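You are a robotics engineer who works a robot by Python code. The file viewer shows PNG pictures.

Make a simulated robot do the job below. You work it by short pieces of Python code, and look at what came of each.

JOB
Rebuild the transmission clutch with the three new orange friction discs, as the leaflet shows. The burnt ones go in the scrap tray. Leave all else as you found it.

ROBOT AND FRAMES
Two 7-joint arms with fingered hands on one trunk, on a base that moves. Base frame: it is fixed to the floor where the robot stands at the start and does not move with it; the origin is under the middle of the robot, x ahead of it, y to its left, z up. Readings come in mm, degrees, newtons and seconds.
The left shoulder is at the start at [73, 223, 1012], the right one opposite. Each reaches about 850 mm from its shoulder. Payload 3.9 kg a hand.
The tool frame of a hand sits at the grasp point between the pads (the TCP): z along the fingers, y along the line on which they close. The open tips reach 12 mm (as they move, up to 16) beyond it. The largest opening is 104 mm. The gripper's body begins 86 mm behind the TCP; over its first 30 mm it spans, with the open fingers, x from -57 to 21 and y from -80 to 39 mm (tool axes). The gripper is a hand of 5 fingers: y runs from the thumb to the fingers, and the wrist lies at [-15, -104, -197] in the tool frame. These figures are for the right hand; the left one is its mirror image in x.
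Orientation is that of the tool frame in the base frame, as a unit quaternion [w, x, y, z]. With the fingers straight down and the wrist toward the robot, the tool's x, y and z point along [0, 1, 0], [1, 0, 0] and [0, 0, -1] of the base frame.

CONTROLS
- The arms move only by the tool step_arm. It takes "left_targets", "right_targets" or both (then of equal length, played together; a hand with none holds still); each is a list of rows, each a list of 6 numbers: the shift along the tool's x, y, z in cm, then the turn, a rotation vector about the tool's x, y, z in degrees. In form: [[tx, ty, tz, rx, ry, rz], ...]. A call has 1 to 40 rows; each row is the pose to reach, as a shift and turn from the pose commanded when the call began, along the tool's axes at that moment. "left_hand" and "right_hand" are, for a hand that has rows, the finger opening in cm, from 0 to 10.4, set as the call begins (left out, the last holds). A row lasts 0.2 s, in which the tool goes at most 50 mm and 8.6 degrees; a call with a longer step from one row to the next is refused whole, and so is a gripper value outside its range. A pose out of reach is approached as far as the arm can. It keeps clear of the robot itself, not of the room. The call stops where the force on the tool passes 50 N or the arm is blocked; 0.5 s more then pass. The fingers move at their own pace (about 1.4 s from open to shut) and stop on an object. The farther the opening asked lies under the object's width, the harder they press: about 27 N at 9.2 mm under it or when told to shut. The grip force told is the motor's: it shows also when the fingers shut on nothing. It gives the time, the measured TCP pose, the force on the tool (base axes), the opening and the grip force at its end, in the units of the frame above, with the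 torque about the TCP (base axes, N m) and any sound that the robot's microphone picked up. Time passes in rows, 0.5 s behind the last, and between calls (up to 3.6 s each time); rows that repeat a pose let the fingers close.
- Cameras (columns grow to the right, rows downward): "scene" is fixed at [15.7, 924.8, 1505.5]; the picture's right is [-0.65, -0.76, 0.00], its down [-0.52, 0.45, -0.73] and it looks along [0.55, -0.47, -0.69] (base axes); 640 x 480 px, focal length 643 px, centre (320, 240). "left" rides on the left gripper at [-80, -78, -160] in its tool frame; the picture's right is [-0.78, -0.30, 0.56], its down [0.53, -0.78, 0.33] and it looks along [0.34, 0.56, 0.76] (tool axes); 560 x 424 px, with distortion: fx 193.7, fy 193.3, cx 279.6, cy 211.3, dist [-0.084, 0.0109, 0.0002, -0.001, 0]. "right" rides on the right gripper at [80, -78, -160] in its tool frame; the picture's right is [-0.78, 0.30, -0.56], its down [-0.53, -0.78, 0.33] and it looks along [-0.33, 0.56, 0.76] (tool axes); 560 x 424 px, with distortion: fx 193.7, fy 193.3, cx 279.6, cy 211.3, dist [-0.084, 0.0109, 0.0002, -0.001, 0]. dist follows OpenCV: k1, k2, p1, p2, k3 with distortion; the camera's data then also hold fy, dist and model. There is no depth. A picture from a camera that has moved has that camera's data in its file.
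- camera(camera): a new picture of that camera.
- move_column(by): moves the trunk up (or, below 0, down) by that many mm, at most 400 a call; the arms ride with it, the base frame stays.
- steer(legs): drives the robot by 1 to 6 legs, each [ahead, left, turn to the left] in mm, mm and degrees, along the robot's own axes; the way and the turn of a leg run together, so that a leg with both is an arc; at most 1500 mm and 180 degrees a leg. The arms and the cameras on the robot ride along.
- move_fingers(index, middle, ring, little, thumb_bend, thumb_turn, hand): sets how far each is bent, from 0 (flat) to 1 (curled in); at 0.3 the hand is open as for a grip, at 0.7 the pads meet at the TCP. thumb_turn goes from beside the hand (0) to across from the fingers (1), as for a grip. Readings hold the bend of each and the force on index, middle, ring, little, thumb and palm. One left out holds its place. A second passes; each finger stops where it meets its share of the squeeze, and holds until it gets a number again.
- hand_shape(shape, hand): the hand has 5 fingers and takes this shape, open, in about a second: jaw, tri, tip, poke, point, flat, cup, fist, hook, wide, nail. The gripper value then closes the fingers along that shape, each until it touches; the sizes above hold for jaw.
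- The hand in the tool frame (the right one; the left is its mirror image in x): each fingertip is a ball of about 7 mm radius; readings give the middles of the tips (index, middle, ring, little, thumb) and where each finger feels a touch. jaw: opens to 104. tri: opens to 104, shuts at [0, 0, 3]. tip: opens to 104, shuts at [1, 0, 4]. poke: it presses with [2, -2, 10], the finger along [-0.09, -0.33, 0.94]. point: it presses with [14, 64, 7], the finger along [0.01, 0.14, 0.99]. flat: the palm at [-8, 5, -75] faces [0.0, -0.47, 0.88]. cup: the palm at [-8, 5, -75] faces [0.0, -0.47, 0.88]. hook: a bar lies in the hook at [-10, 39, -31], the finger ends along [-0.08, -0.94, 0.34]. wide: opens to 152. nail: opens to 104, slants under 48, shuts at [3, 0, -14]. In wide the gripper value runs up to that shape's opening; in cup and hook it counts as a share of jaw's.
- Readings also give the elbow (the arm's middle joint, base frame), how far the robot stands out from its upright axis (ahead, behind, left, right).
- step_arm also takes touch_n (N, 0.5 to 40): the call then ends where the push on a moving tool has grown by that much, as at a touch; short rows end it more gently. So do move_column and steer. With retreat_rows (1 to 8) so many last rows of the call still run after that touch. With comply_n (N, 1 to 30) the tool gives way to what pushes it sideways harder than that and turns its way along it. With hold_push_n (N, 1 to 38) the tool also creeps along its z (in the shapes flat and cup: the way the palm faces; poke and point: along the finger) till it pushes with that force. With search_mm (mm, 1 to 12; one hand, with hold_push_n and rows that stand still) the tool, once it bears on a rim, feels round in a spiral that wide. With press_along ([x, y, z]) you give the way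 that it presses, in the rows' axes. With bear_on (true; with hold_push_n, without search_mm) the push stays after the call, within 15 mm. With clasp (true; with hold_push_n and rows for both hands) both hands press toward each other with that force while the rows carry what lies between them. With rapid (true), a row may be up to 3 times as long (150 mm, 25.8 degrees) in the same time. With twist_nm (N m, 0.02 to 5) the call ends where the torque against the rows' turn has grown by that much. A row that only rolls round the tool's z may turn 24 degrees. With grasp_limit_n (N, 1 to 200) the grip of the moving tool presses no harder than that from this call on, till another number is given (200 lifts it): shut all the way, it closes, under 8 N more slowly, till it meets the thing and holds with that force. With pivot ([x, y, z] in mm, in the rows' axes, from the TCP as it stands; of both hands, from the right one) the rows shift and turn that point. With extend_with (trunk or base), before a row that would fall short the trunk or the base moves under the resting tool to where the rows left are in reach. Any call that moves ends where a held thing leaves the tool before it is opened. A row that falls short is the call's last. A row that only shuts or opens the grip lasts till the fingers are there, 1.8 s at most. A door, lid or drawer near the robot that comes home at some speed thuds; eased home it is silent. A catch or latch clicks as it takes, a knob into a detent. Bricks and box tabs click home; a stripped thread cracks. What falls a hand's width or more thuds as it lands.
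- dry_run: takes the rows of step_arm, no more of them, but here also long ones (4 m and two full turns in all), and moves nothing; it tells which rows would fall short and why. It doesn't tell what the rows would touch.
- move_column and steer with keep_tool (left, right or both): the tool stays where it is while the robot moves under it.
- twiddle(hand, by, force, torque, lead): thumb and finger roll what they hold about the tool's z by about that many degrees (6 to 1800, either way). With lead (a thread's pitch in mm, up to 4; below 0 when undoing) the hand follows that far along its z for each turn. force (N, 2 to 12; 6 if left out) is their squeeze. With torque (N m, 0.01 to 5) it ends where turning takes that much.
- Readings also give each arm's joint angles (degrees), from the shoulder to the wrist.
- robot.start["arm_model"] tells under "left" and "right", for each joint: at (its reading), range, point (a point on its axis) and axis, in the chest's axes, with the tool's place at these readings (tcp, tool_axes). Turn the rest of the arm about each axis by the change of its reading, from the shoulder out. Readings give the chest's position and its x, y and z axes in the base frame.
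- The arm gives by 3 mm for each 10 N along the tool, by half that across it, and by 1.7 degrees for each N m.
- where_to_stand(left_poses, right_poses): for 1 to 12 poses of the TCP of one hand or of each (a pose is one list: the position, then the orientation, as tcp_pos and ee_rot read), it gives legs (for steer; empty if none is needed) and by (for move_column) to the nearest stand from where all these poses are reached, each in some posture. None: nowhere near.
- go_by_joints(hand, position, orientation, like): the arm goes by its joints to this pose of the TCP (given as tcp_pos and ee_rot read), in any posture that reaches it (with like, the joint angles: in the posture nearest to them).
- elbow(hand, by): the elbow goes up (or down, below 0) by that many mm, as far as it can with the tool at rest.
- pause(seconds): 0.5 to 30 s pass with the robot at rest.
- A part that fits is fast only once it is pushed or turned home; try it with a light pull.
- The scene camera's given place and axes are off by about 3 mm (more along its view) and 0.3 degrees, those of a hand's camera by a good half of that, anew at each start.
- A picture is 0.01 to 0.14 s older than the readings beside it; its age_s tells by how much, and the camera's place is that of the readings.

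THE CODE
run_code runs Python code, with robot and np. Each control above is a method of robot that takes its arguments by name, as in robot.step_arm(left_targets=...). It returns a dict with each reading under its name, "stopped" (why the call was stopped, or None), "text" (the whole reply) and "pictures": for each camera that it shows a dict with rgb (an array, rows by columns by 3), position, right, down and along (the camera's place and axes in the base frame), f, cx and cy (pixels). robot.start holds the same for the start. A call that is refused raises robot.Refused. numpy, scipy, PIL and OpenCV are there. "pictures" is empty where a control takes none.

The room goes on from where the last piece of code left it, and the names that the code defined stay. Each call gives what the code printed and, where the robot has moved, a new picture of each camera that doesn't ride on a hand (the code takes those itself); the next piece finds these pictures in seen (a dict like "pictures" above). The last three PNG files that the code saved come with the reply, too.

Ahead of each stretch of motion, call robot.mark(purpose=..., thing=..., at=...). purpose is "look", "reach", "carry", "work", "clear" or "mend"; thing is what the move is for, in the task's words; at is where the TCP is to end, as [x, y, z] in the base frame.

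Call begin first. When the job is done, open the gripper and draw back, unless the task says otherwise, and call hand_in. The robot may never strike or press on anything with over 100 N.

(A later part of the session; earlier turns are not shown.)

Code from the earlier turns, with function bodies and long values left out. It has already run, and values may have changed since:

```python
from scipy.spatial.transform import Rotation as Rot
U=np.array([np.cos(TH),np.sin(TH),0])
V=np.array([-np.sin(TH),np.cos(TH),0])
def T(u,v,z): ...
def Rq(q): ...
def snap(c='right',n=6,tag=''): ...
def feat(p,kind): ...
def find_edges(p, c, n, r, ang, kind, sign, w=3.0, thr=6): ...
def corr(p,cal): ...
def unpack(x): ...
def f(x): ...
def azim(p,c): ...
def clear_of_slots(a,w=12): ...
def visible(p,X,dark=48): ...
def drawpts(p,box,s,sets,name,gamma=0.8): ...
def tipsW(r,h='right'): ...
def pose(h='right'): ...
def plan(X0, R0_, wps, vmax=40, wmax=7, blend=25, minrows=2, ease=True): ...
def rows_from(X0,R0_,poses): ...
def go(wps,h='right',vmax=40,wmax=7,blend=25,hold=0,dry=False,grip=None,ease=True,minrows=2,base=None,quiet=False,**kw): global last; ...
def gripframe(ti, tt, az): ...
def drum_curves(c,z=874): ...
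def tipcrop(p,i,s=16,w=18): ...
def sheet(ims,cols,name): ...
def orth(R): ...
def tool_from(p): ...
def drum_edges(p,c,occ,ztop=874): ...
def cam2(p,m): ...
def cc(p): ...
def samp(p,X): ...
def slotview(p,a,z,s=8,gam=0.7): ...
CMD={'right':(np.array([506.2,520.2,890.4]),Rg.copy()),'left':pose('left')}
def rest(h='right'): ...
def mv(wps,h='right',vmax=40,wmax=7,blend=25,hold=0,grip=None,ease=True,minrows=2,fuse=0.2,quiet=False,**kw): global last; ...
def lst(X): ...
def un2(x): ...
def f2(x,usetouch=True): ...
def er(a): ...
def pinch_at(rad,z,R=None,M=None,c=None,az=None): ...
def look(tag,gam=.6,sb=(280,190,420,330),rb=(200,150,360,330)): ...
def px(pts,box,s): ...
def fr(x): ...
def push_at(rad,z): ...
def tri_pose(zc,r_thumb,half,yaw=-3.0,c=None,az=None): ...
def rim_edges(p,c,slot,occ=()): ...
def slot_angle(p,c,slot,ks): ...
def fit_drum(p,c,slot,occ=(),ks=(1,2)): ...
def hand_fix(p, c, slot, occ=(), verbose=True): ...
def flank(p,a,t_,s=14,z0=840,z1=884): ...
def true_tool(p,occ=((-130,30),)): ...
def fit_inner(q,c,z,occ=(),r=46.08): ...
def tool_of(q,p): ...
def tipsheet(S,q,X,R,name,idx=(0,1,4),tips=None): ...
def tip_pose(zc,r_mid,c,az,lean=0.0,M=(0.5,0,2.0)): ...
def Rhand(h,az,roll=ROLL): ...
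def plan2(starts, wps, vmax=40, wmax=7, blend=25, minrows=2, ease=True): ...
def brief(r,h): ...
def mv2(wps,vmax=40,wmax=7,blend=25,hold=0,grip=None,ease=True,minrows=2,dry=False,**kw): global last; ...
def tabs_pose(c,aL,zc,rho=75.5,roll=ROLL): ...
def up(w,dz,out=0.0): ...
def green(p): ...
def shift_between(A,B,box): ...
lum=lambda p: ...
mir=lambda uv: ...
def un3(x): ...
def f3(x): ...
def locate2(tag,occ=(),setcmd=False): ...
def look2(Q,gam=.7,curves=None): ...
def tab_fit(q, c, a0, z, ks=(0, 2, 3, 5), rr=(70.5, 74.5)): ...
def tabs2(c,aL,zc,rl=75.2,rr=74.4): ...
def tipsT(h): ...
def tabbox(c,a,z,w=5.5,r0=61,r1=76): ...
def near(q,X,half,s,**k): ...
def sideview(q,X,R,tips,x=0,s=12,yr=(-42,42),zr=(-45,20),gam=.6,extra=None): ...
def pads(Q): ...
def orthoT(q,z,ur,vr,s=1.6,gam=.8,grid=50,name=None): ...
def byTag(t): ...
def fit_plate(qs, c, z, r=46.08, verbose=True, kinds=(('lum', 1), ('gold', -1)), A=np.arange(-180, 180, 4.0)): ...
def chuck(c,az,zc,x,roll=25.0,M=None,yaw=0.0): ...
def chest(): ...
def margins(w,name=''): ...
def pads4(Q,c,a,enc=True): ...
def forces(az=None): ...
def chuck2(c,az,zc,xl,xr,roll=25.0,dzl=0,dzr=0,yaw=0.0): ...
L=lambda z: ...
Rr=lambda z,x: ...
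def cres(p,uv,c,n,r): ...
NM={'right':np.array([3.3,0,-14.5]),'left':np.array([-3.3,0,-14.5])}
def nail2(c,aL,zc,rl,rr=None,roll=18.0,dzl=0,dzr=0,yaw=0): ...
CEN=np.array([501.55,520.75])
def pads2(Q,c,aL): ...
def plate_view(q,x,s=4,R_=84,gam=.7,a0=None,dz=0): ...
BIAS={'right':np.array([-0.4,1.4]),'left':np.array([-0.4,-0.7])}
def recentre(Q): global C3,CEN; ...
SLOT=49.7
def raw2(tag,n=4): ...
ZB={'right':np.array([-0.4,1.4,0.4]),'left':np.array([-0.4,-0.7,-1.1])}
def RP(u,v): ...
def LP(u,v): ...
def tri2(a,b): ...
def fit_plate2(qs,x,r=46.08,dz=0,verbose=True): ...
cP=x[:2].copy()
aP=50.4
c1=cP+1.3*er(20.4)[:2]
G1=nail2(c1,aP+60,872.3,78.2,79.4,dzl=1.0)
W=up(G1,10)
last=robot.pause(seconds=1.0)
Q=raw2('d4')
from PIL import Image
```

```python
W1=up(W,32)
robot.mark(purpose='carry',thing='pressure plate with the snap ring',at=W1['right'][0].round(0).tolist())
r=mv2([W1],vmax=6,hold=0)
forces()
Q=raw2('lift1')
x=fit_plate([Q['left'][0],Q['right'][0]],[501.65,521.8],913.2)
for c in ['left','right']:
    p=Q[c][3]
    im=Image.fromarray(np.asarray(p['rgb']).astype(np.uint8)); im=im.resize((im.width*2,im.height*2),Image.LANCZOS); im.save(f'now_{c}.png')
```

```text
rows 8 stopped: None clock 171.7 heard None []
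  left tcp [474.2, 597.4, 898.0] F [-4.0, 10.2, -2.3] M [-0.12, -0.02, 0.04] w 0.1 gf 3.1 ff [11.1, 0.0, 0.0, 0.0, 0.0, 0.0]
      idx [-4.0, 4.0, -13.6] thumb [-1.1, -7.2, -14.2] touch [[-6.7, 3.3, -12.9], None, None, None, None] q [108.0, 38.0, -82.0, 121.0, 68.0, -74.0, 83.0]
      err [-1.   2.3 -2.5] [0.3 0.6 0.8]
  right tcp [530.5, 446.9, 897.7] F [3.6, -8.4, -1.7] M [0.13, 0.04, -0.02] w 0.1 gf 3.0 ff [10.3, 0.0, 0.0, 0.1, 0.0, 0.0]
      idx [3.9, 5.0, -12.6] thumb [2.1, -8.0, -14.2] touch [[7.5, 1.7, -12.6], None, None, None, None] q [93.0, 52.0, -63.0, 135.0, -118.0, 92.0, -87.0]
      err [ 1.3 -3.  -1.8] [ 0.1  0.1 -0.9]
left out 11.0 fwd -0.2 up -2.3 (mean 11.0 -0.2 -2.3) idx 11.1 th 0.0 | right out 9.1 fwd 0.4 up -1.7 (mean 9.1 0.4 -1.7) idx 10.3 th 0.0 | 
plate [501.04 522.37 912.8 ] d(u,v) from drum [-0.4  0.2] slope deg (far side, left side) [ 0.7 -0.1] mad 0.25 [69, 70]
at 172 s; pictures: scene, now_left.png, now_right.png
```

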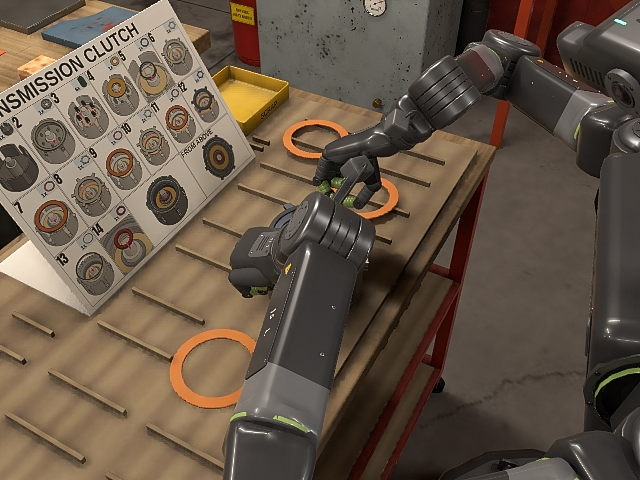

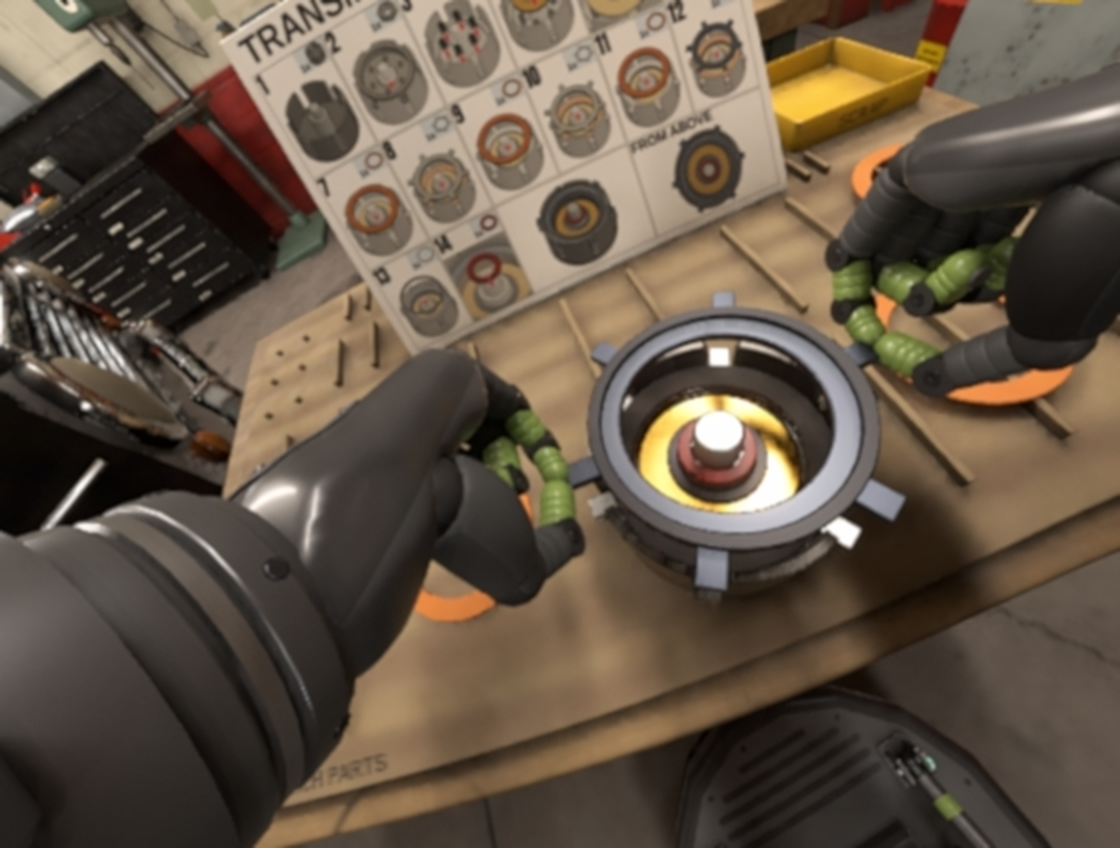

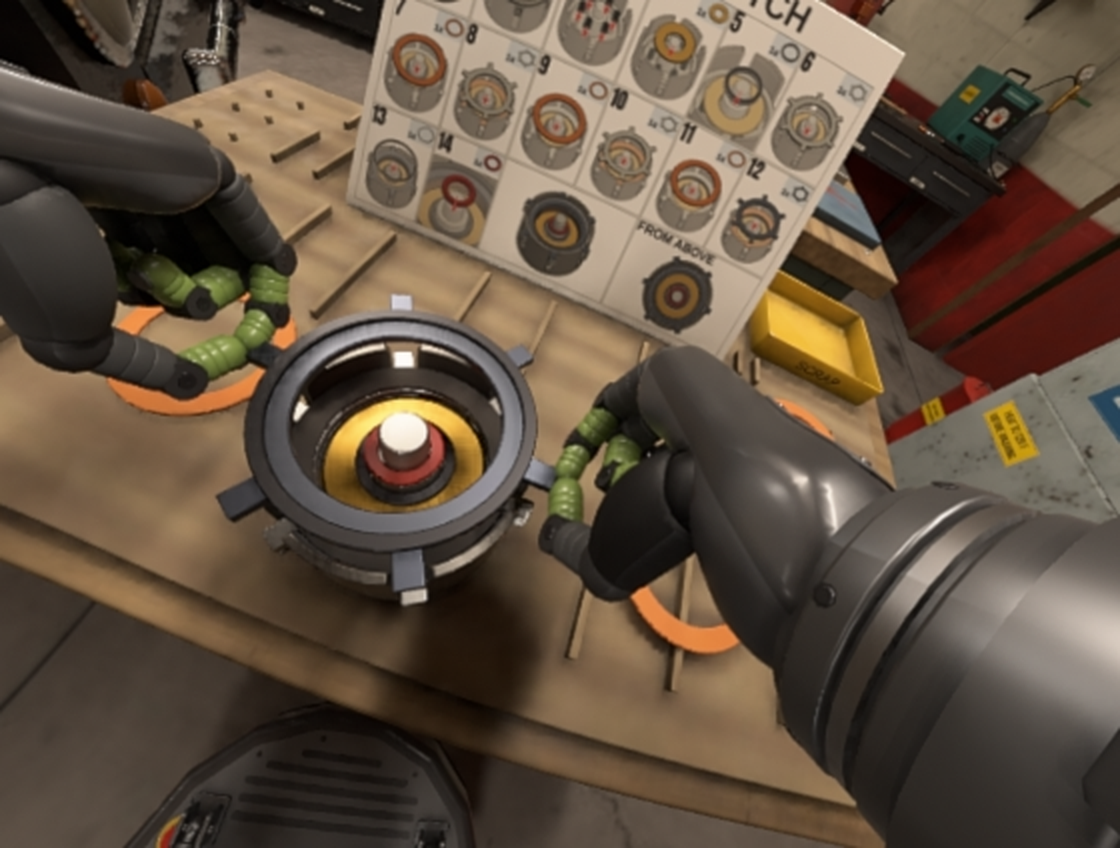

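```python
def shift(w,d): return {h:(w[h][0]+np.asarray(d,float),w[h][1]) for h in w}
cnow=np.array([501.2,522.2,0])
dst=T(820,478,0)-cnow
print(dst, np.linalg.norm(dst))
Wa=shift(W1,dst*0.72); Wb=shift(W1,dst+[0,0,-50]); Wc=shift(W1,dst+[0,0,-79])
mv2([Wa,Wb,Wc],vmax=18,blend=20,dry=True)
robot.mark(purpose='carry',thing='pressure plate with the snap ring',at=Wc['right'][0].round(0).tolist())
r=mv2([Wa,Wb,Wc],vmax=18,blend=20)
forces()
Q=raw2('carry1')
for c in ['left','right']:
    p=Q[c][3]
    im=Image.fromarray(np.asarray(p['rgb']).astype(np.uint8)); im=im.resize((im.width*2,im.height*2),Image.LANCZOS); im.save(f'now_{c}.png')
```

```text
[ 93.04 217.91   0.  ] 236.9427286916199
every row is in reach
left fingertips at the last pose, as now bent (base frame): [[569.0, 816.0, 835.0], [554.0, 835.0, 869.0], [545.0, 851.0, 871.0], [539.0, 862.0, 873.0], [557.0, 815.0, 835.0]]
right fingertips at the last pose, as now bent (base frame): [[627.0, 670.0, 835.0], [628.0, 645.0, 869.0], [631.0, 626.0, 871.0], [635.0, 615.0, 873.0], [616.0, 663.0, 836.0]]
rows 18 stopped: None clock 175.8 heard None []
  left tcp [563.3, 817.6, 819.8] F [-0.2, 4.8, -2.0] M [-0.07, 0.02, 0.02] w 0.1 gf 3.2 ff [7.9, 0.0, 0.0, 0.0, 0.0, 0.1]
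      idx [-4.7, 4.0, -12.8] thumb [-2.3, -7.4, -14.3] touch [[-6.5, 2.3, -12.0], None, None, None, None] q [98.0, 42.0, -83.0, 80.0, 80.0, -54.0, 36.0]
      err [-4.9  4.6 -1.7] [0.4 0.4 0.7]
  right tcp [624.2, 666.9, 820.9] F [1.3, -4.7, -2.6] M [0.04, 0.0, 0.04] w 0.1 gf 3.4 ff [6.1, 0.0, 0.0, 0.0, 0.0, 0.0]
      idx [3.9, 5.0, -12.6] thumb [2.1, -8.0, -14.2] touch [[6.9, 1.6, -13.2], None, None, None, None] q [92.0, 18.0, -75.0, 85.0, -134.0, 75.0, -98.0]
      err [ 2.  -0.9  0.4] [ 0.2 -0.1 -0.8]
left out 4.6 fwd 1.5 up -2.0 (mean 4.6 1.5 -2.0) idx 7.9 th 0.0 | right out 4.9 fwd -0.4 up -2.6 (mean 4.9 -0.4 -2.6) idx 6.1 th 0.0 |
at 176 s; pictures: scene, now_left.png, now_right.png
```

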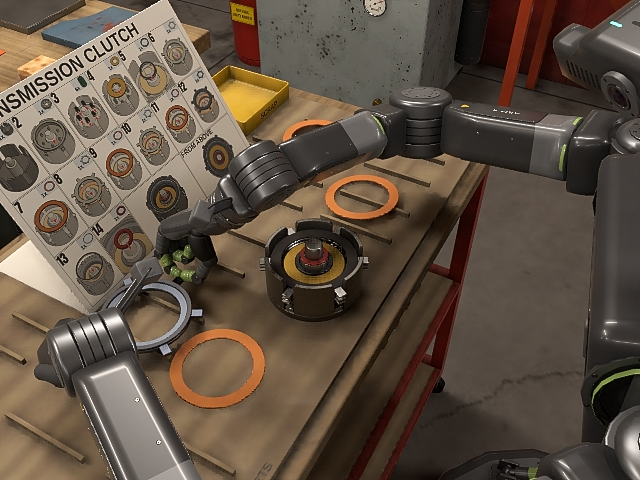

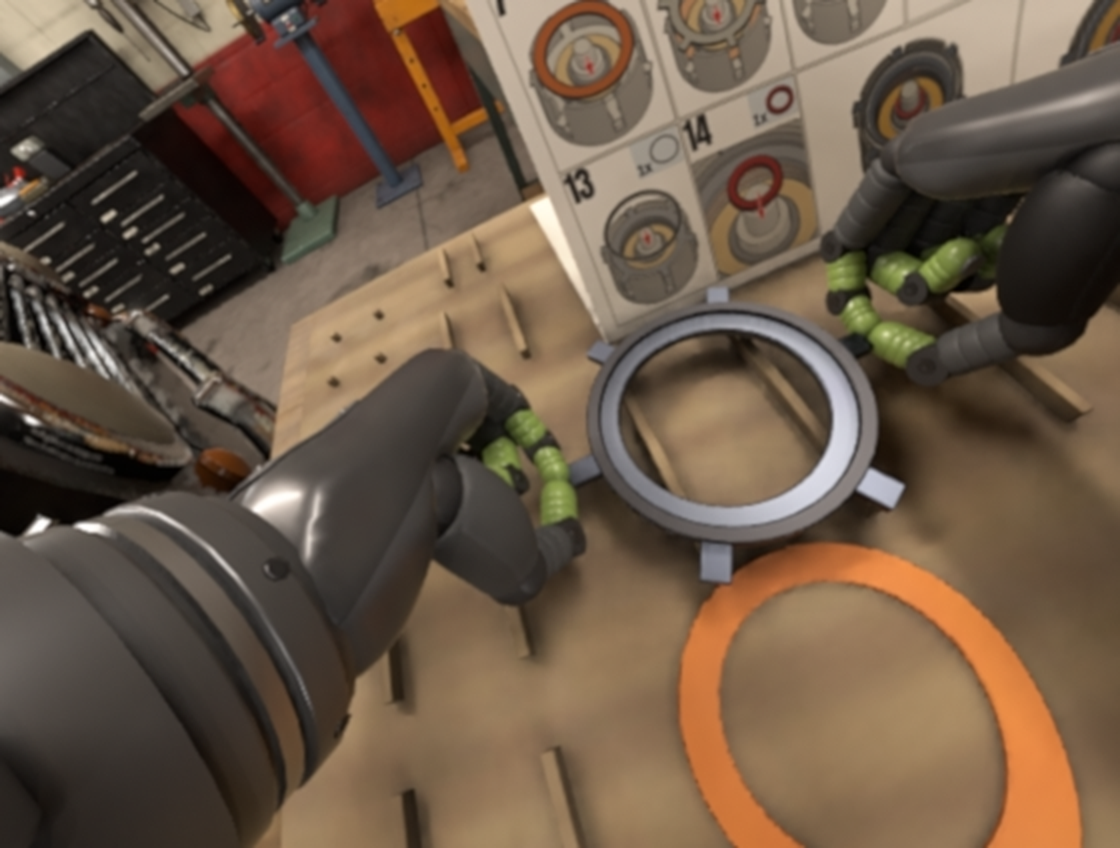

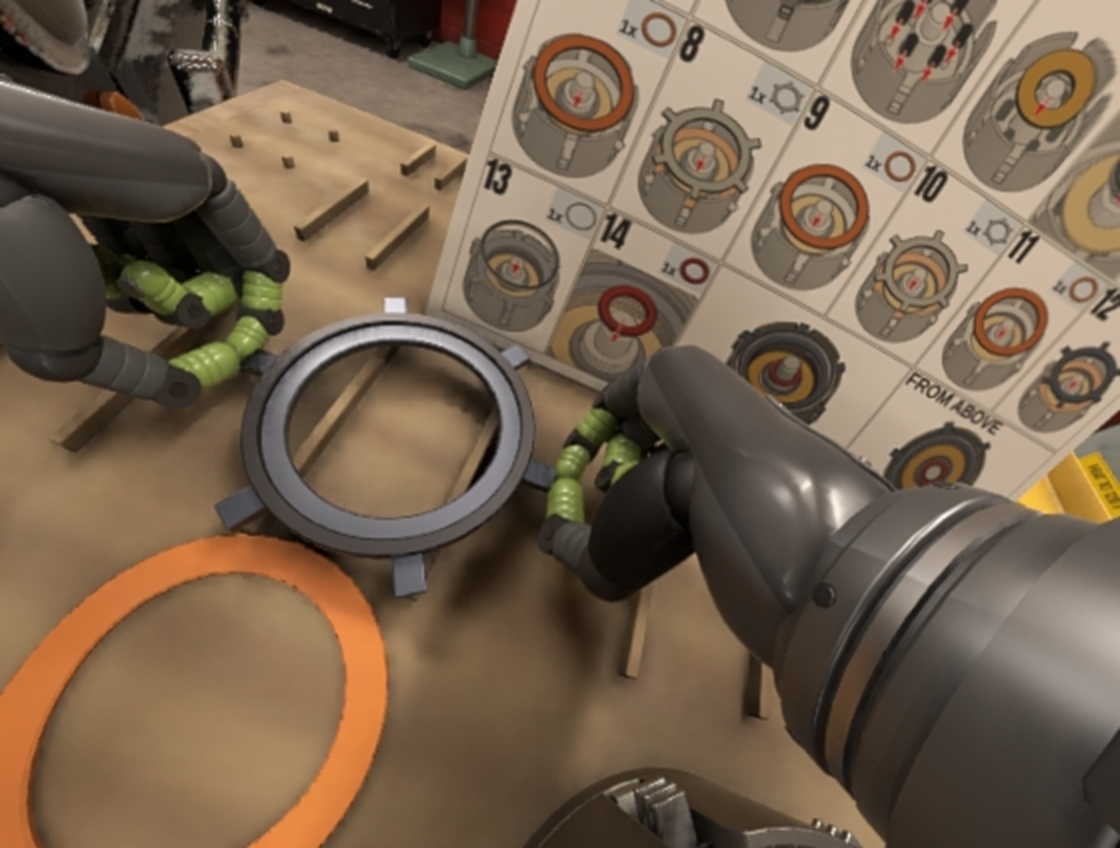

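```python
for h in ('left','right'):
    X,R=rest(h); print(h,'rest',X.round(1),'read',pose(h)[0],'cmd',CMD[h][0].round(1))
print(last['chest position'],last['chest axes'])
Wd=up(Wc,-10.0,-0.4)
robot.mark(purpose='carry',thing='pressure plate with the snap ring',at=Wd['right'][0].round(0).tolist())
r=mv2([Wd],vmax=4)
forces()
```

```text
left rest [565.1 816.8 822. ] read [563.3 817.6 819.8] cmd [568.2 813.  821.5]
right rest [624.8 667.3 822.1] read [624.2 666.9 820.9] cmd [622.2 667.8 820.5]
[97.4, 352.3, 1018.2] [[0.8421, 0.4897, -0.2259], [-0.5029, 0.8643, -0.001], [0.1947, 0.1145, 0.9742]]
rows 4 stopped: None clock 176.8 heard None []
  left tcp [563.3, 817.4, 813.5] F [-2.5, 6.8, 0.5] M [-0.06, -0.06, 0.03] w 0.1 gf 3.2 ff [8.5, 0.0, 0.0, 0.1, 0.0, 0.0]
      idx [-3.6, 4.3, -14.9] thumb [-2.3, -7.4, -14.3] touch [[-7.4, 2.2, -12.9], None, None, None, None] q [97.0, 42.0, -83.0, 80.0, 80.0, -53.0, 36.0]
      err [-5.1  4.7  2. ] [0.5 0.5 0.6]
  right tcp [624.0, 667.4, 811.9] F [2.4, -4.3, -0.3] M [0.07, 0.01, -0.01] w 0.1 gf 3.3 ff [6.7, 0.0, 0.1, 0.1, 0.1, 0.0]
      idx [3.9, 5.0, -12.6] thumb [2.1, -8.0, -14.2] touch [[6.8, 1.8, -13.2], None, None, None, None] q [91.0, 18.0, -76.0, 85.0, -135.0, 74.0, -97.0]
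      err [ 1.9 -0.8  1.4] [ 0.2 -0.  -0.9]
left out 7.2 fwd 0.0 up 0.5 (mean 7.2 0.0 0.5) idx 8.5 th 0.0 | right out 4.9 fwd 0.8 up -0.3 (mean 4.9 0.8 -0.3) idx 6.7 th 0.1 |
at 177 s; pictures: scene
```

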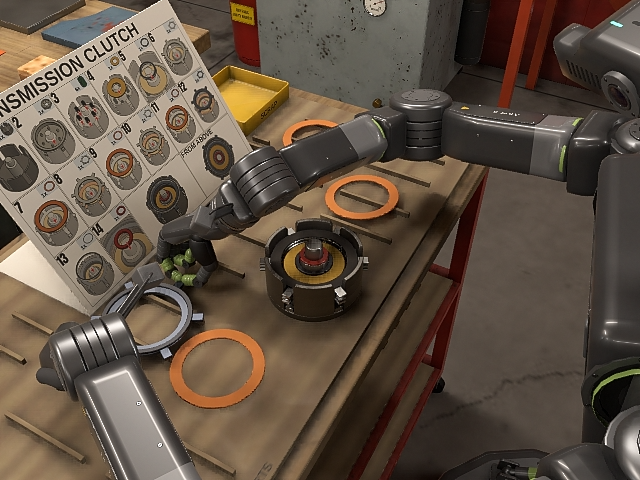

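```python
ps_=snap('scene',12,'afterP')
q=cc(ps_)
im=near(q,np.r_[CEN,865],70,8,gamma=0.7); im.save('a.png')
```

```text
at 177 s; pictures: a.png
```

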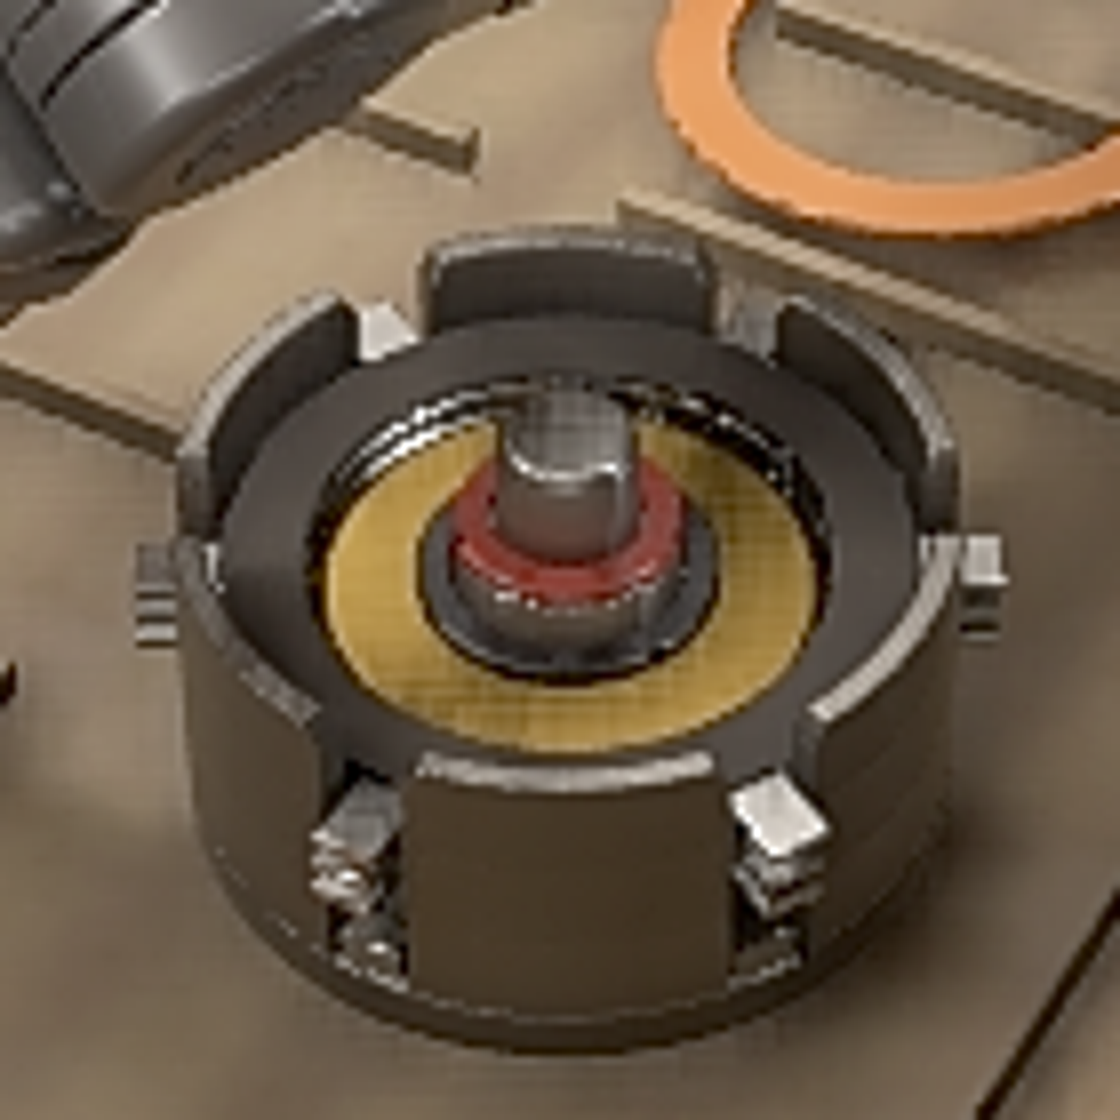

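```python
from scipy.spatial.transform import Slerp
def planv(starts,wps,speeds,wmax=7,sm=0.8):
    # wps: list of {hand:(X,R)}; speeds: mm per row for each leg; corners rounded over +-sm rows
    H=list(wps[0]); Xs={h:np.array([starts[h][0]]+[w[h][0] for w in wps],float) for h in H}
    Rs={h:Rot.from_matrix([starts[h][1]]+[w[h][1] for w in wps]) for h in H}
    if np.isscalar(speeds): speeds=[speeds]*len(wps)
    dt=np.array([max(max(np.linalg.norm(Xs[h][i+1]-Xs[h][i])/speeds[i],np.degrees((Rs[h][i].inv()*Rs[h][i+1]).magnitude())/wmax,1e-3) for h in H) for i in range(len(wps))])
    n=int(np.ceil(dt.sum()+2*sm-1e-6)); s=np.r_[0,np.cumsum(dt)]*(n-2*sm)/dt.sum()+sm
    out={}
    for h in H:
        sl=Slerp(s,Rs[h]); o=[]
        for t in range(1,n+1):
            tt=np.clip(t+np.linspace(-sm,sm,17),s[0],s[-1])
            o.append((np.mean([np.interp(tt,s,Xs[h][:,k]) for k in range(3)],1),sl(tt).mean().as_matrix()))
        out[h]=o
    return out
def mvv(wps,speeds,wmax=7,sm=0.8,hold=0,grip=None,dry=False,quiet=False,**kw):
    global last
    ps=planv(CMD,wps,speeds,wmax,sm); a=dict(kw)
    for h in ps:
        ps[h]+=[ps[h][-1]]*hold; a[h+'_targets']=rows_from(*CMD[h],ps[h])
    if dry:
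        print(len(ps[h]),'rows',robot.dry_run(**{k:v for k,v in a.items() if k.endswith('_targets')})['text']); return ps
    if grip is not None:
        g=grip if isinstance(grip,dict) else {h:grip for h in ps}
        for h in g: a[h+'_hand']=float(g[h])
    r=robot.step_arm(**a); last=r
    print('rows',len(ps[h]),'stopped:',r['stopped'],'clock',r['clock'],'heard',r.get('heard'),[(k,r[k]) for k in r if 'short' in k or 'fell' in k or 'sound' in k])
    for h in ps:
        Xt,Rt=np.array(wps[-1][h][0],float),wps[-1][h][1]
        if r['stopped']:
            Xm=(pose(h)[0]+rest(h)[0])/2; path=[CMD[h]]+ps[h]; best=None
            for (Xa,Ra),(Xb,Rb) in zip(path[:-1],path[1:]):
                d=Xb-Xa; t=np.clip((Xm-Xa)@d/max(d@d,1e-9),0,1); e=np.linalg.norm(Xa+t*d-Xm)
                if best is None or e<best[0]: best=(e,Xa+t*d,Slerp([0,1],Rot.from_matrix([Ra,Rb]))(t).as_matrix())
            CMD[h]=(Xm if 'measured' in r['stopped'] else best[1],best[2])
        else: CMD[h]=(Xt,Rt)
        if not quiet: brief(r,h)
        print('      err',(pose(h)[0]-CMD[h][0]).round(1),np.degrees(Rot.from_matrix(pose(h)[1]@CMD[h][1].T).as_rotvec()).round(1))
    return r
def big(Q,s=2):
    for c in Q:
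        p=Q[c][3]; im=Image.fromarray(np.asarray(p['rgb']).astype(np.uint8)); im=im.resize((im.width*s,im.height*s),Image.LANCZOS); im.save(f'now_{c}.png')
W_P_down=Wd; P_meas={h:pose(h) for h in ('left','right')}
aS=SLOT+60
A1=up(Wd,0,9); A2=up(Wd,25,12); A3=shift(up(Wd,80,12),-dst*0.12)
A4=nail2(CEN,aS,908,91); A5=nail2(CEN,aS,872,90)
ps=mvv([A1,A2,A3,A4,A5],[5,20,35,40,18],dry=True)
for h in ps: print(h,np.array([[ (X+R@NM[h])@U,(X+R@NM[h])@V,(X+R@NM[h])[2]] for X,R in ps[h]]).round(0).tolist())
```

```text
14 rows every row is in reach
left fingertips at the last pose, as now bent (base frame): [[474.0, 608.0, 871.0], [460.0, 627.0, 904.0], [450.0, 643.0, 907.0], [445.0, 654.0, 908.0], [463.0, 606.0, 871.0]]
right fingertips at the last pose, as now bent (base frame): [[534.0, 441.0, 870.0], [536.0, 416.0, 904.0], [538.0, 397.0, 906.0], [542.0, 386.0, 908.0], [524.0, 435.0, 871.0]]
left [[822.0, 558.0, 826.0], [822.0, 562.0, 827.0], [822.0, 566.0, 835.0], [819.0, 565.0, 855.0], [810.0, 556.0, 883.0], [794.0, 539.0, 903.0], [769.0, 513.0, 907.0], [742.0, 486.0, 907.0], [715.0, 458.0, 907.0], [688.0, 431.0, 908.0], [665.0, 407.0, 905.0], [657.0, 398.0, 893.0], [657.0, 398.0, 878.0], [657.0, 398.0, 872.0]]
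right [[820.0, 398.0, 825.0], [820.0, 394.0, 826.0], [820.0, 390.0, 834.0], [817.0, 385.0, 854.0], [808.0, 376.0, 882.0], [792.0, 359.0, 902.0], [766.0, 332.0, 906.0], [739.0, 305.0, 906.0], [712.0, 277.0, 907.0], [685.0, 249.0, 907.0], [661.0, 225.0, 905.0], [653.0, 217.0, 893.0], [653.0, 218.0, 878.0], [653.0, 218.0, 872.0]]
at 177 s; pictures: scene
```

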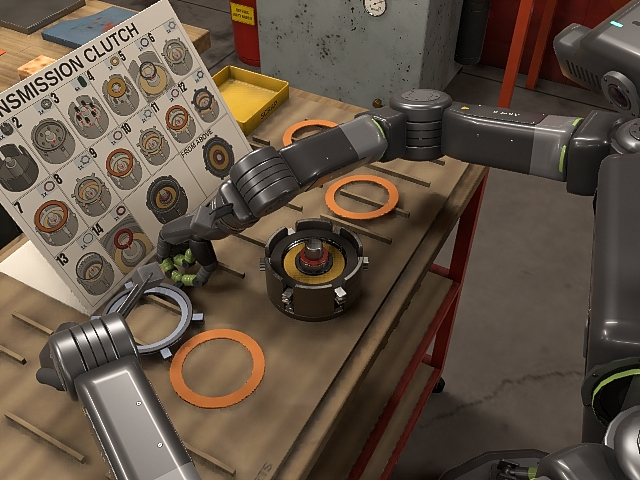

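```python
robot.mark(purpose='clear',thing='pressure plate with the snap ring',at=A2['right'][0].round(0).tolist())
r=mvv([A1,A2],[5,16])
QP=raw2('Pdown')
if not r['stopped']:
    robot.mark(purpose='reach',thing='top steel plate with the burnt disc',at=A5['right'][0].round(0).tolist())
    r=mvv([A3,A4,A5],[35,40,18])
    Q=locate2('S3a'); look2(Q)
    pads2(Q,CEN,aS)
```

```text
rows 5 stopped: None clock 178.4 heard None []
  left tcp [560.5, 823.6, 835.2] F [0.6, 0.1, 0.7] M [-0.01, -0.01, -0.01] w 0.1 gf 3.2 ff [0.0, 0.0, 0.0, 0.0, 0.0, 0.0]
      idx [-3.6, 4.3, -14.9] thumb [-2.3, -7.4, -14.3] touch None q [99.0, 42.0, -81.0, 79.0, 82.0, -55.0, 34.0]
      err [-3.7 -0.3 -1.3] [0.2 0.4 0.2]
  right tcp [627.1, 658.2, 836.0] F [0.2, -0.2, -0.3] M [0.02, -0.02, 0.01] w 0.1 gf 3.5 ff [0.0, 0.0, 0.0, 0.1, 0.0, 0.2]
      idx [4.3, 3.9, -14.0] thumb [2.1, -8.0, -14.2] touch None q [93.0, 20.0, -74.0, 87.0, -132.0, 76.0, -98.0]
      err [0.8 1.2 0.5] [ 0.3 -0.1 -0.5]
rows 11 stopped: None clock 181.0 heard None []
  left tcp [470.0, 606.5, 856.5] F [0.3, 0.0, -0.3] M [0.0, 0.0, 0.0] w 0.1 gf 2.6 ff [0.1, 0.0, 0.0, 0.0, 0.0, 0.0]
      idx [-3.6, 4.3, -14.9] thumb [-2.3, -7.4, -14.3] touch None q [104.0, 40.0, -85.0, 123.0, 62.0, -69.0, 83.0]
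      err [-1.6  0.7 -0.7] [0.4 0.3 0.6]
  right tcp [529.4, 441.1, 855.8] F [-0.8, 0.0, 0.0] M [0.0, -0.04, 0.02] w 0.1 gf 2.9 ff [0.0, 0.0, 0.0, 0.0, 0.0, 0.0]
      idx [4.3, 3.9, -14.0] thumb [2.1, -8.0, -14.2] touch None q [89.0, 55.0, -67.0, 138.0, -125.0, 87.0, -86.0]
      err [-1.9  2.3 -1.4] [ 0.3 -0.  -0.4]
right true [529.7 441.1 857.6] minus cmd [-1.6  2.3  0.4] shift [-0.9  2.5  0.2]
left true [470.7 605.4 856.8] minus cmd [-0.8 -0.3 -0.4] shift [-0.1 -0.3 -1.4]
left idx,thumb (r,t,z) cam [[89.7, 3.4, 872.1], [90.6, -8.3, 871.2]]  enc [[91.0, 3.1, 871.8], [91.9, -8.6, 870.9]]
right idx,thumb (r,t,z) cam [[86.2, 3.1, 872.2], [88.3, -8.8, 871.7]]  enc [[86.2, 2.8, 870.5], [88.3, -9.1, 869.9]]
at 181 s; pictures: scene, a.png, b.png
```

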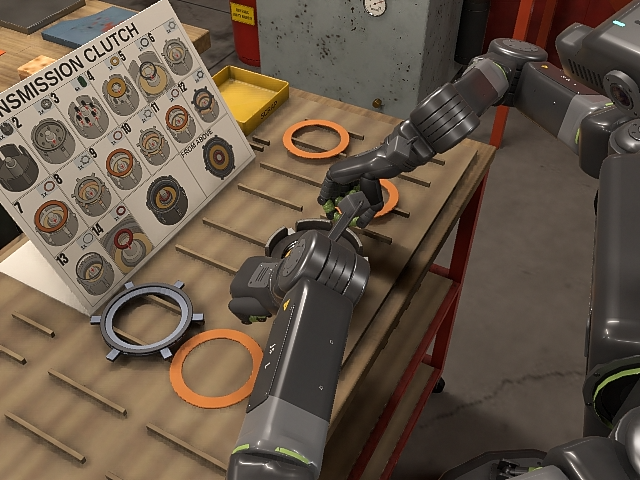

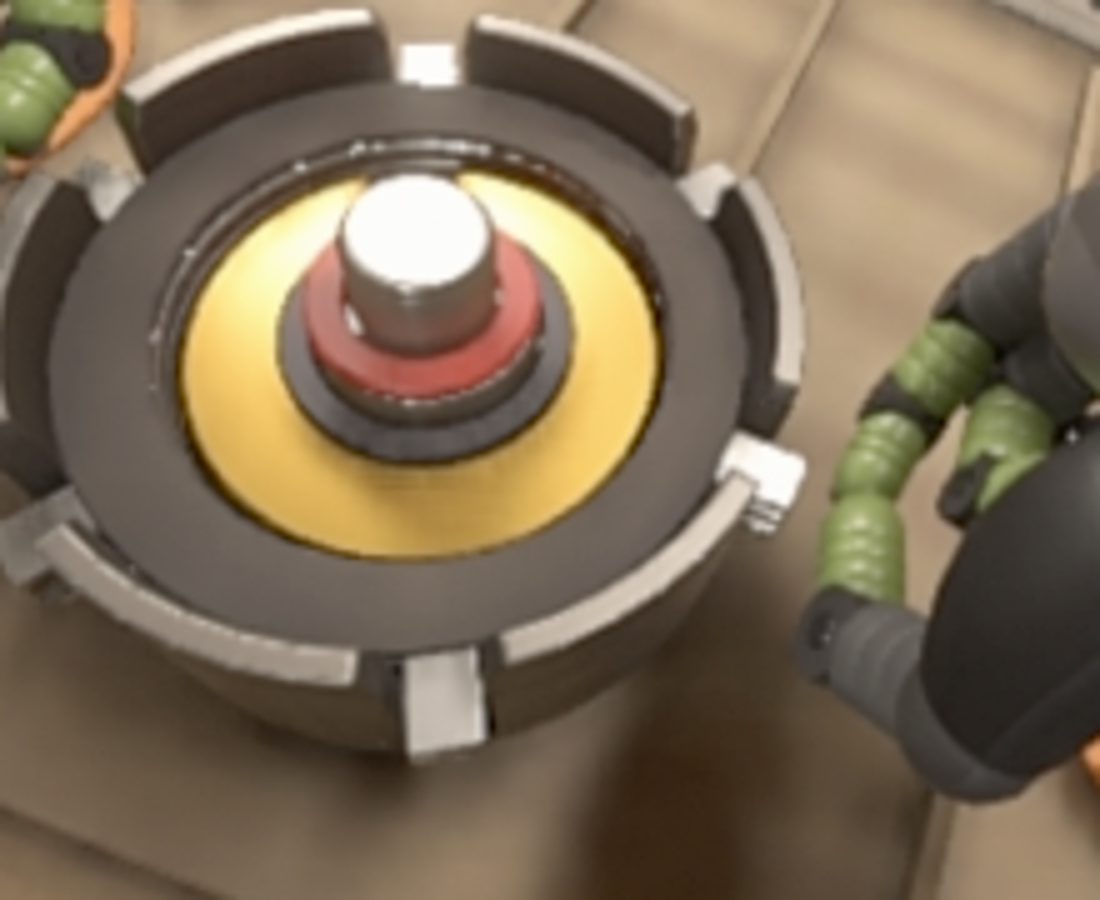

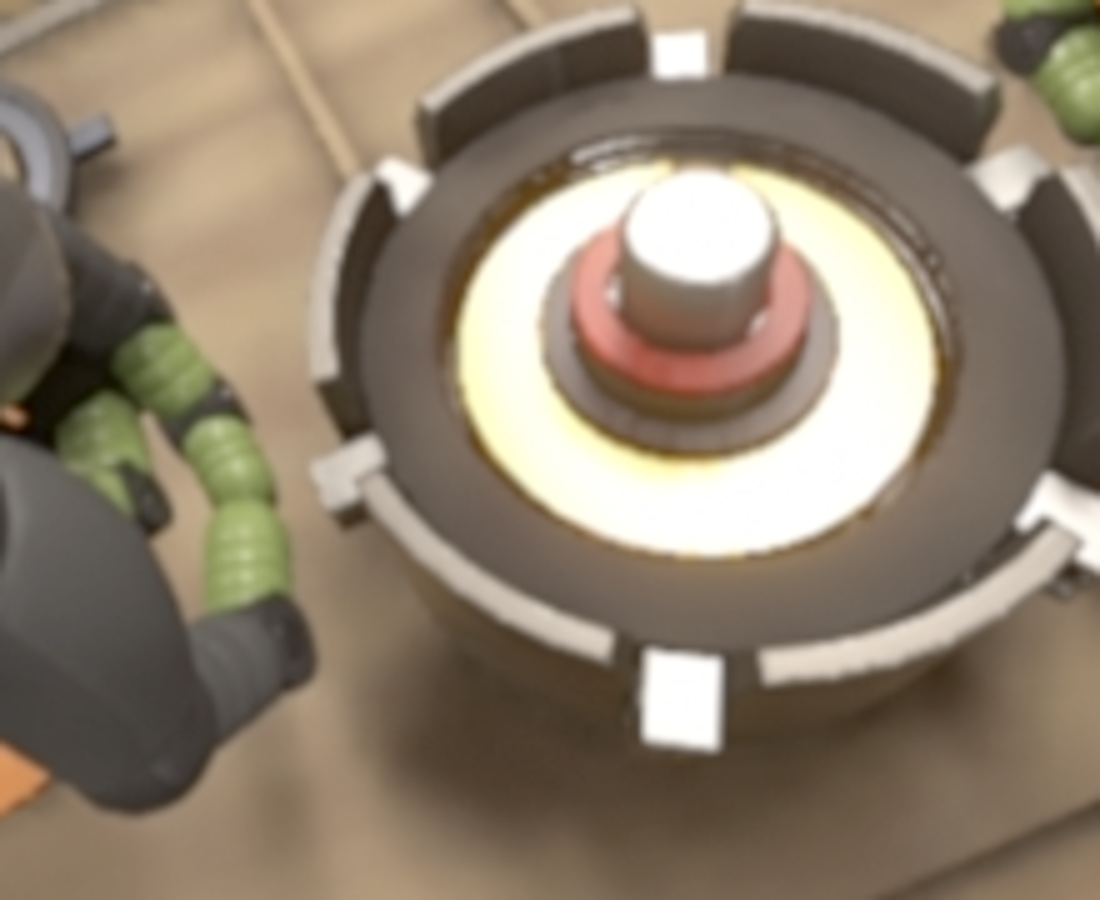

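```python
def tabsheet(Q,z,name='a.png'):
    ims=[]
    for h in ('left','right'):
        q=Q[h][0]
        for k in range(6):
            ims.append(slotview(q,SLOT+60*k,z,s=7))
    sheet(ims,6,name)
tabsheet(Q,865.3)
print(BIAS,ZB)
```

```text
{'right': array([-0.4,  1.4]), 'left': array([-0.4, -0.7])} {'right': array([-0.4,  1.4,  0.4]), 'left': array([-0.4, -0.7, -1.1])}
at 181 s; pictures: a.png
```

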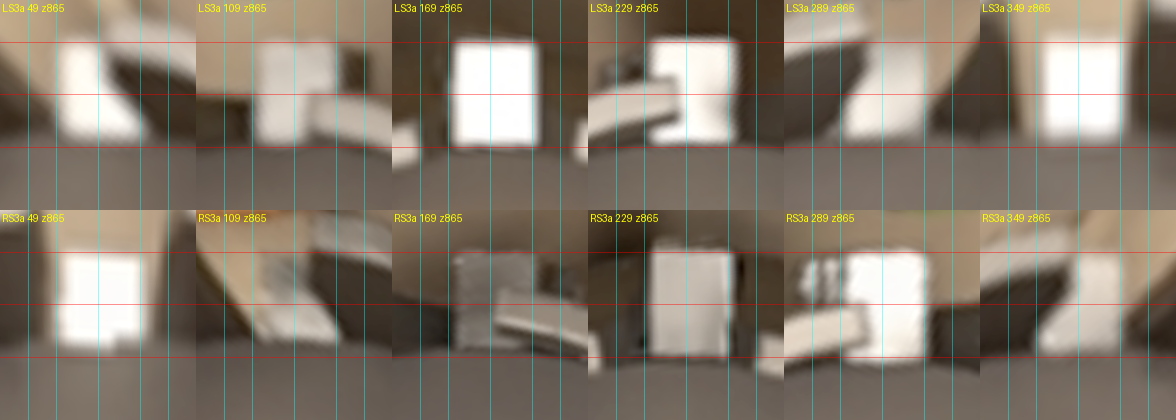

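```python
def idx_true(Q,h): return Q[h][1]+Q[h][2]@np.array(last[h+'_fingertips'])[0]
def aim(Q,c,aL,rr,t,z,base=None):
    # commands that bring the index balls (as the cameras see them) to radius rr, tangential offset t, height z
    base=base or CMD; out={}
    rr=rr if isinstance(rr,dict) else {'left':rr,'right':rr}; z=z if isinstance(z,dict) else {'left':z,'right':z}
    for h,sg in (('left',1),('right',-1)):
        tgt=np.r_[c[:2],z[h]]+sg*rr[h]*er(aL)+t*er(aL-90)
        out[h]=(base[h][0]+tgt-idx_true(Q,h),base[h][1])
    return out
cS=CEN+0.3*er(200)[:2]; aS=110.2
B1=aim(Q,cS,aS,85,2.5,865.7); B2=aim(Q,cS,aS,77.5,2.5,865.7)
print({h:(B2[h][0]-CMD[h][0]).round(1) for h in B2})
robot.mark(purpose='reach',thing='top steel plate with the burnt disc',at=B2['right'][0].round(0).tolist())
r=mvv([B1,B2],[5,2.5],sm=0.6)
forces()
Q=locate2('S3b'); look2(Q); pads2(Q,cS,aS)
```

```text
{'left': array([  2.3, -12.1,  -6.4]), 'right': array([-3.2,  8.2, -6.5])}
rows 6 stopped: None clock 182.6 heard None []
  left tcp [472.0, 597.3, 849.9] F [-2.5, 4.5, 0.2] M [-0.1, -0.03, 0.01] w 0.1 gf 2.5 ff [6.6, 0.0, 0.0, 0.0, 0.0, 0.0]
      idx [-4.5, 3.0, -13.5] thumb [-2.3, -7.4, -14.3] touch [[-6.5, 1.3, -11.6], None, None, None, None] q [103.0, 39.0, -86.0, 122.0, 60.0, -70.0, 85.0]
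      err [-1.9  3.7 -0.9] [0.4 0.4 1. ]
  right tcp [528.3, 447.3, 850.9] F [1.6, -5.1, 0.6] M [0.1, 0.04, 0.0] w 0.1 gf 2.3 ff [6.1, 0.0, 0.0, 0.1, 3.2, 0.0]
      idx [4.0, 2.9, -13.9] thumb [2.1, -8.0, -14.2] touch [[6.9, 1.1, -11.3], None, None, None, [4.7, -3.5, -11.2]] q [88.0, 54.0, -68.0, 137.0, -127.0, 88.0, -85.0]
      err [0.1 0.3 0.2] [ 0.3 -0.1 -0.5]
left out 5.1 fwd -0.8 up 0.2 (mean 5.1 -0.8 0.2) idx 6.6 th 0.0 | right out 5.3 fwd -0.3 up 0.6 (mean 5.3 -0.3 0.6) idx 6.1 th 3.2 | 
right true [528.2 447.4 851.1] minus cmd [-0.   0.4  0.4] shift [-0.4  2.6  0.7]
left true [473.3 596.5 850. ] minus cmd [-0.6  2.9 -0.8] shift [-0.6 -1.  -1.5]
left idx,thumb (r,t,z) cam [[79.2, 2.5, 864.2], [81.4, -7.9, 864.3]]  enc [[80.4, 1.6, 864.1], [82.6, -8.8, 864.3]]
right idx,thumb (r,t,z) cam [[80.2, 2.3, 865.6], [81.9, -8.6, 865.2]]  enc [[80.2, 2.4, 865.4], [81.9, -8.5, 865.0]]
at 183 s; pictures: scene, a.png, b.png
```

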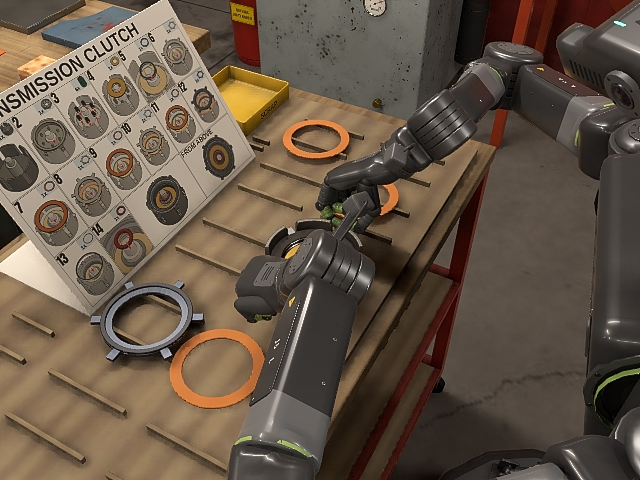

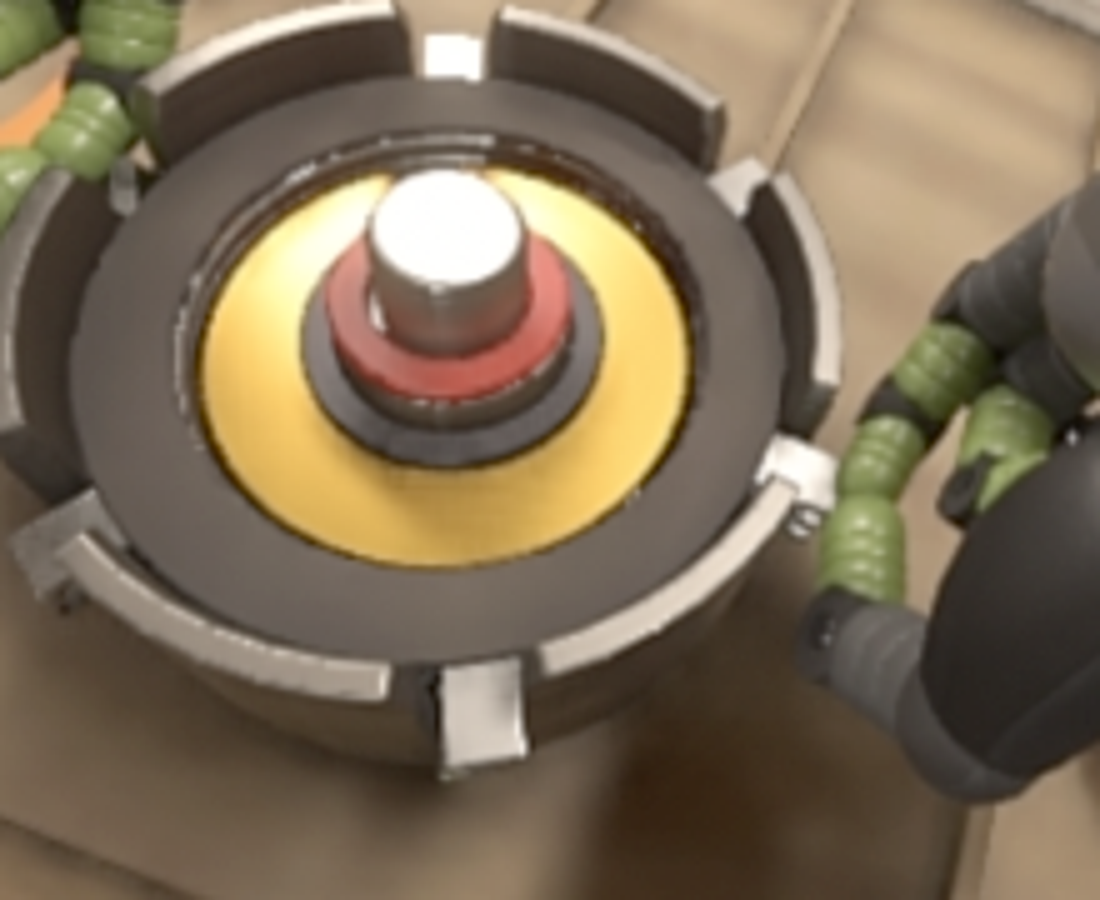

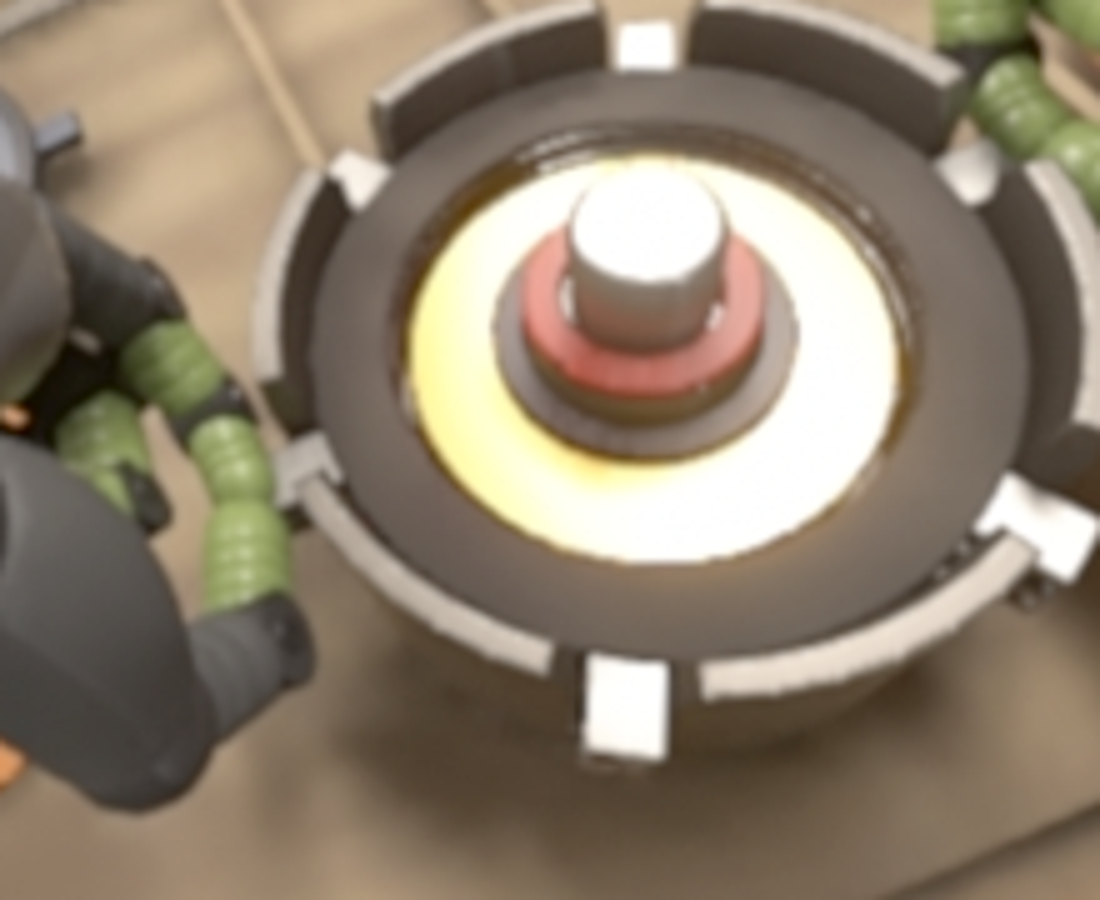

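```python
B3=up(B2,0.3,-0.9); B4=up(B3,13)
robot.mark(purpose='carry',thing='top steel plate with the burnt disc',at=B4['right'][0].round(0).tolist())
r=mvv([B3,B4],[1.5,4],sm=0.6)
forces()
Q=locate2('S3c'); look2(Q); pads2(Q,cS,aS)
```

```text
rows 6 stopped: None clock 184.3 heard None []
  left tcp [471.8, 594.2, 861.8] F [-2.0, 5.2, -1.6] M [-0.01, -0.07, 0.01] w 0.1 gf 2.8 ff [15.4, 0.0, 0.0, 0.0, 2.5, 0.0]
      idx [-3.7, 2.9, -13.8] thumb [-2.3, -7.4, -14.3] touch [[-5.7, 1.0, -9.7], None, None, None, [-4.0, -1.4, -9.9]] q [105.0, 38.0, -84.0, 122.0, 62.0, -71.0, 85.0]
      err [-2.4  1.4 -2.3] [0.7 0.3 0.7]
  right tcp [527.6, 447.9, 862.4] F [1.5, -6.3, -1.3] M [0.08, 0.04, -0.01] w 0.1 gf 3.0 ff [9.9, 0.0, 0.0, 0.0, 3.7, 0.0]
      idx [4.4, 2.1, -13.8] thumb [2.1, -8.0, -14.2] touch [[7.3, 2.1, -9.8], None, None, None, [5.2, -3.6, -10.1]] q [90.0, 53.0, -67.0, 137.0, -124.0, 89.0, -85.0]
      err [-0.3  0.1 -1.6] [ 0.2  0.  -0.5]
left out 5.6 fwd -0.1 up -1.6 (mean 5.6 -0.1 -1.6) idx 15.4 th 2.5 | right out 6.4 fwd -0.8 up -1.3 (mean 6.4 -0.8 -1.3) idx 9.9 th 3.7 | 
right true [527.6 448.3 863.2] minus cmd [-0.3  0.4 -0.7] shift [-1.2  0.9  0.5]
left true [473.  593.5 862.1] minus cmd [-1.2  0.7 -2. ] shift [-1.1 -0.9 -0.2]
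left idx,thumb (r,t,z) cam [[77.3, 1.1, 876.3], [78.7, -9.2, 876.4]]  enc [[78.3, 0.2, 876.1], [79.7, -10.1, 876.1]]
right idx,thumb (r,t,z) cam [[78.6, 1.3, 877.7], [80.8, -8.8, 877.3]]  enc [[79.0, 1.2, 876.9], [81.2, -8.9, 876.5]]
at 184 s; pictures: scene, a.png, b.png
```

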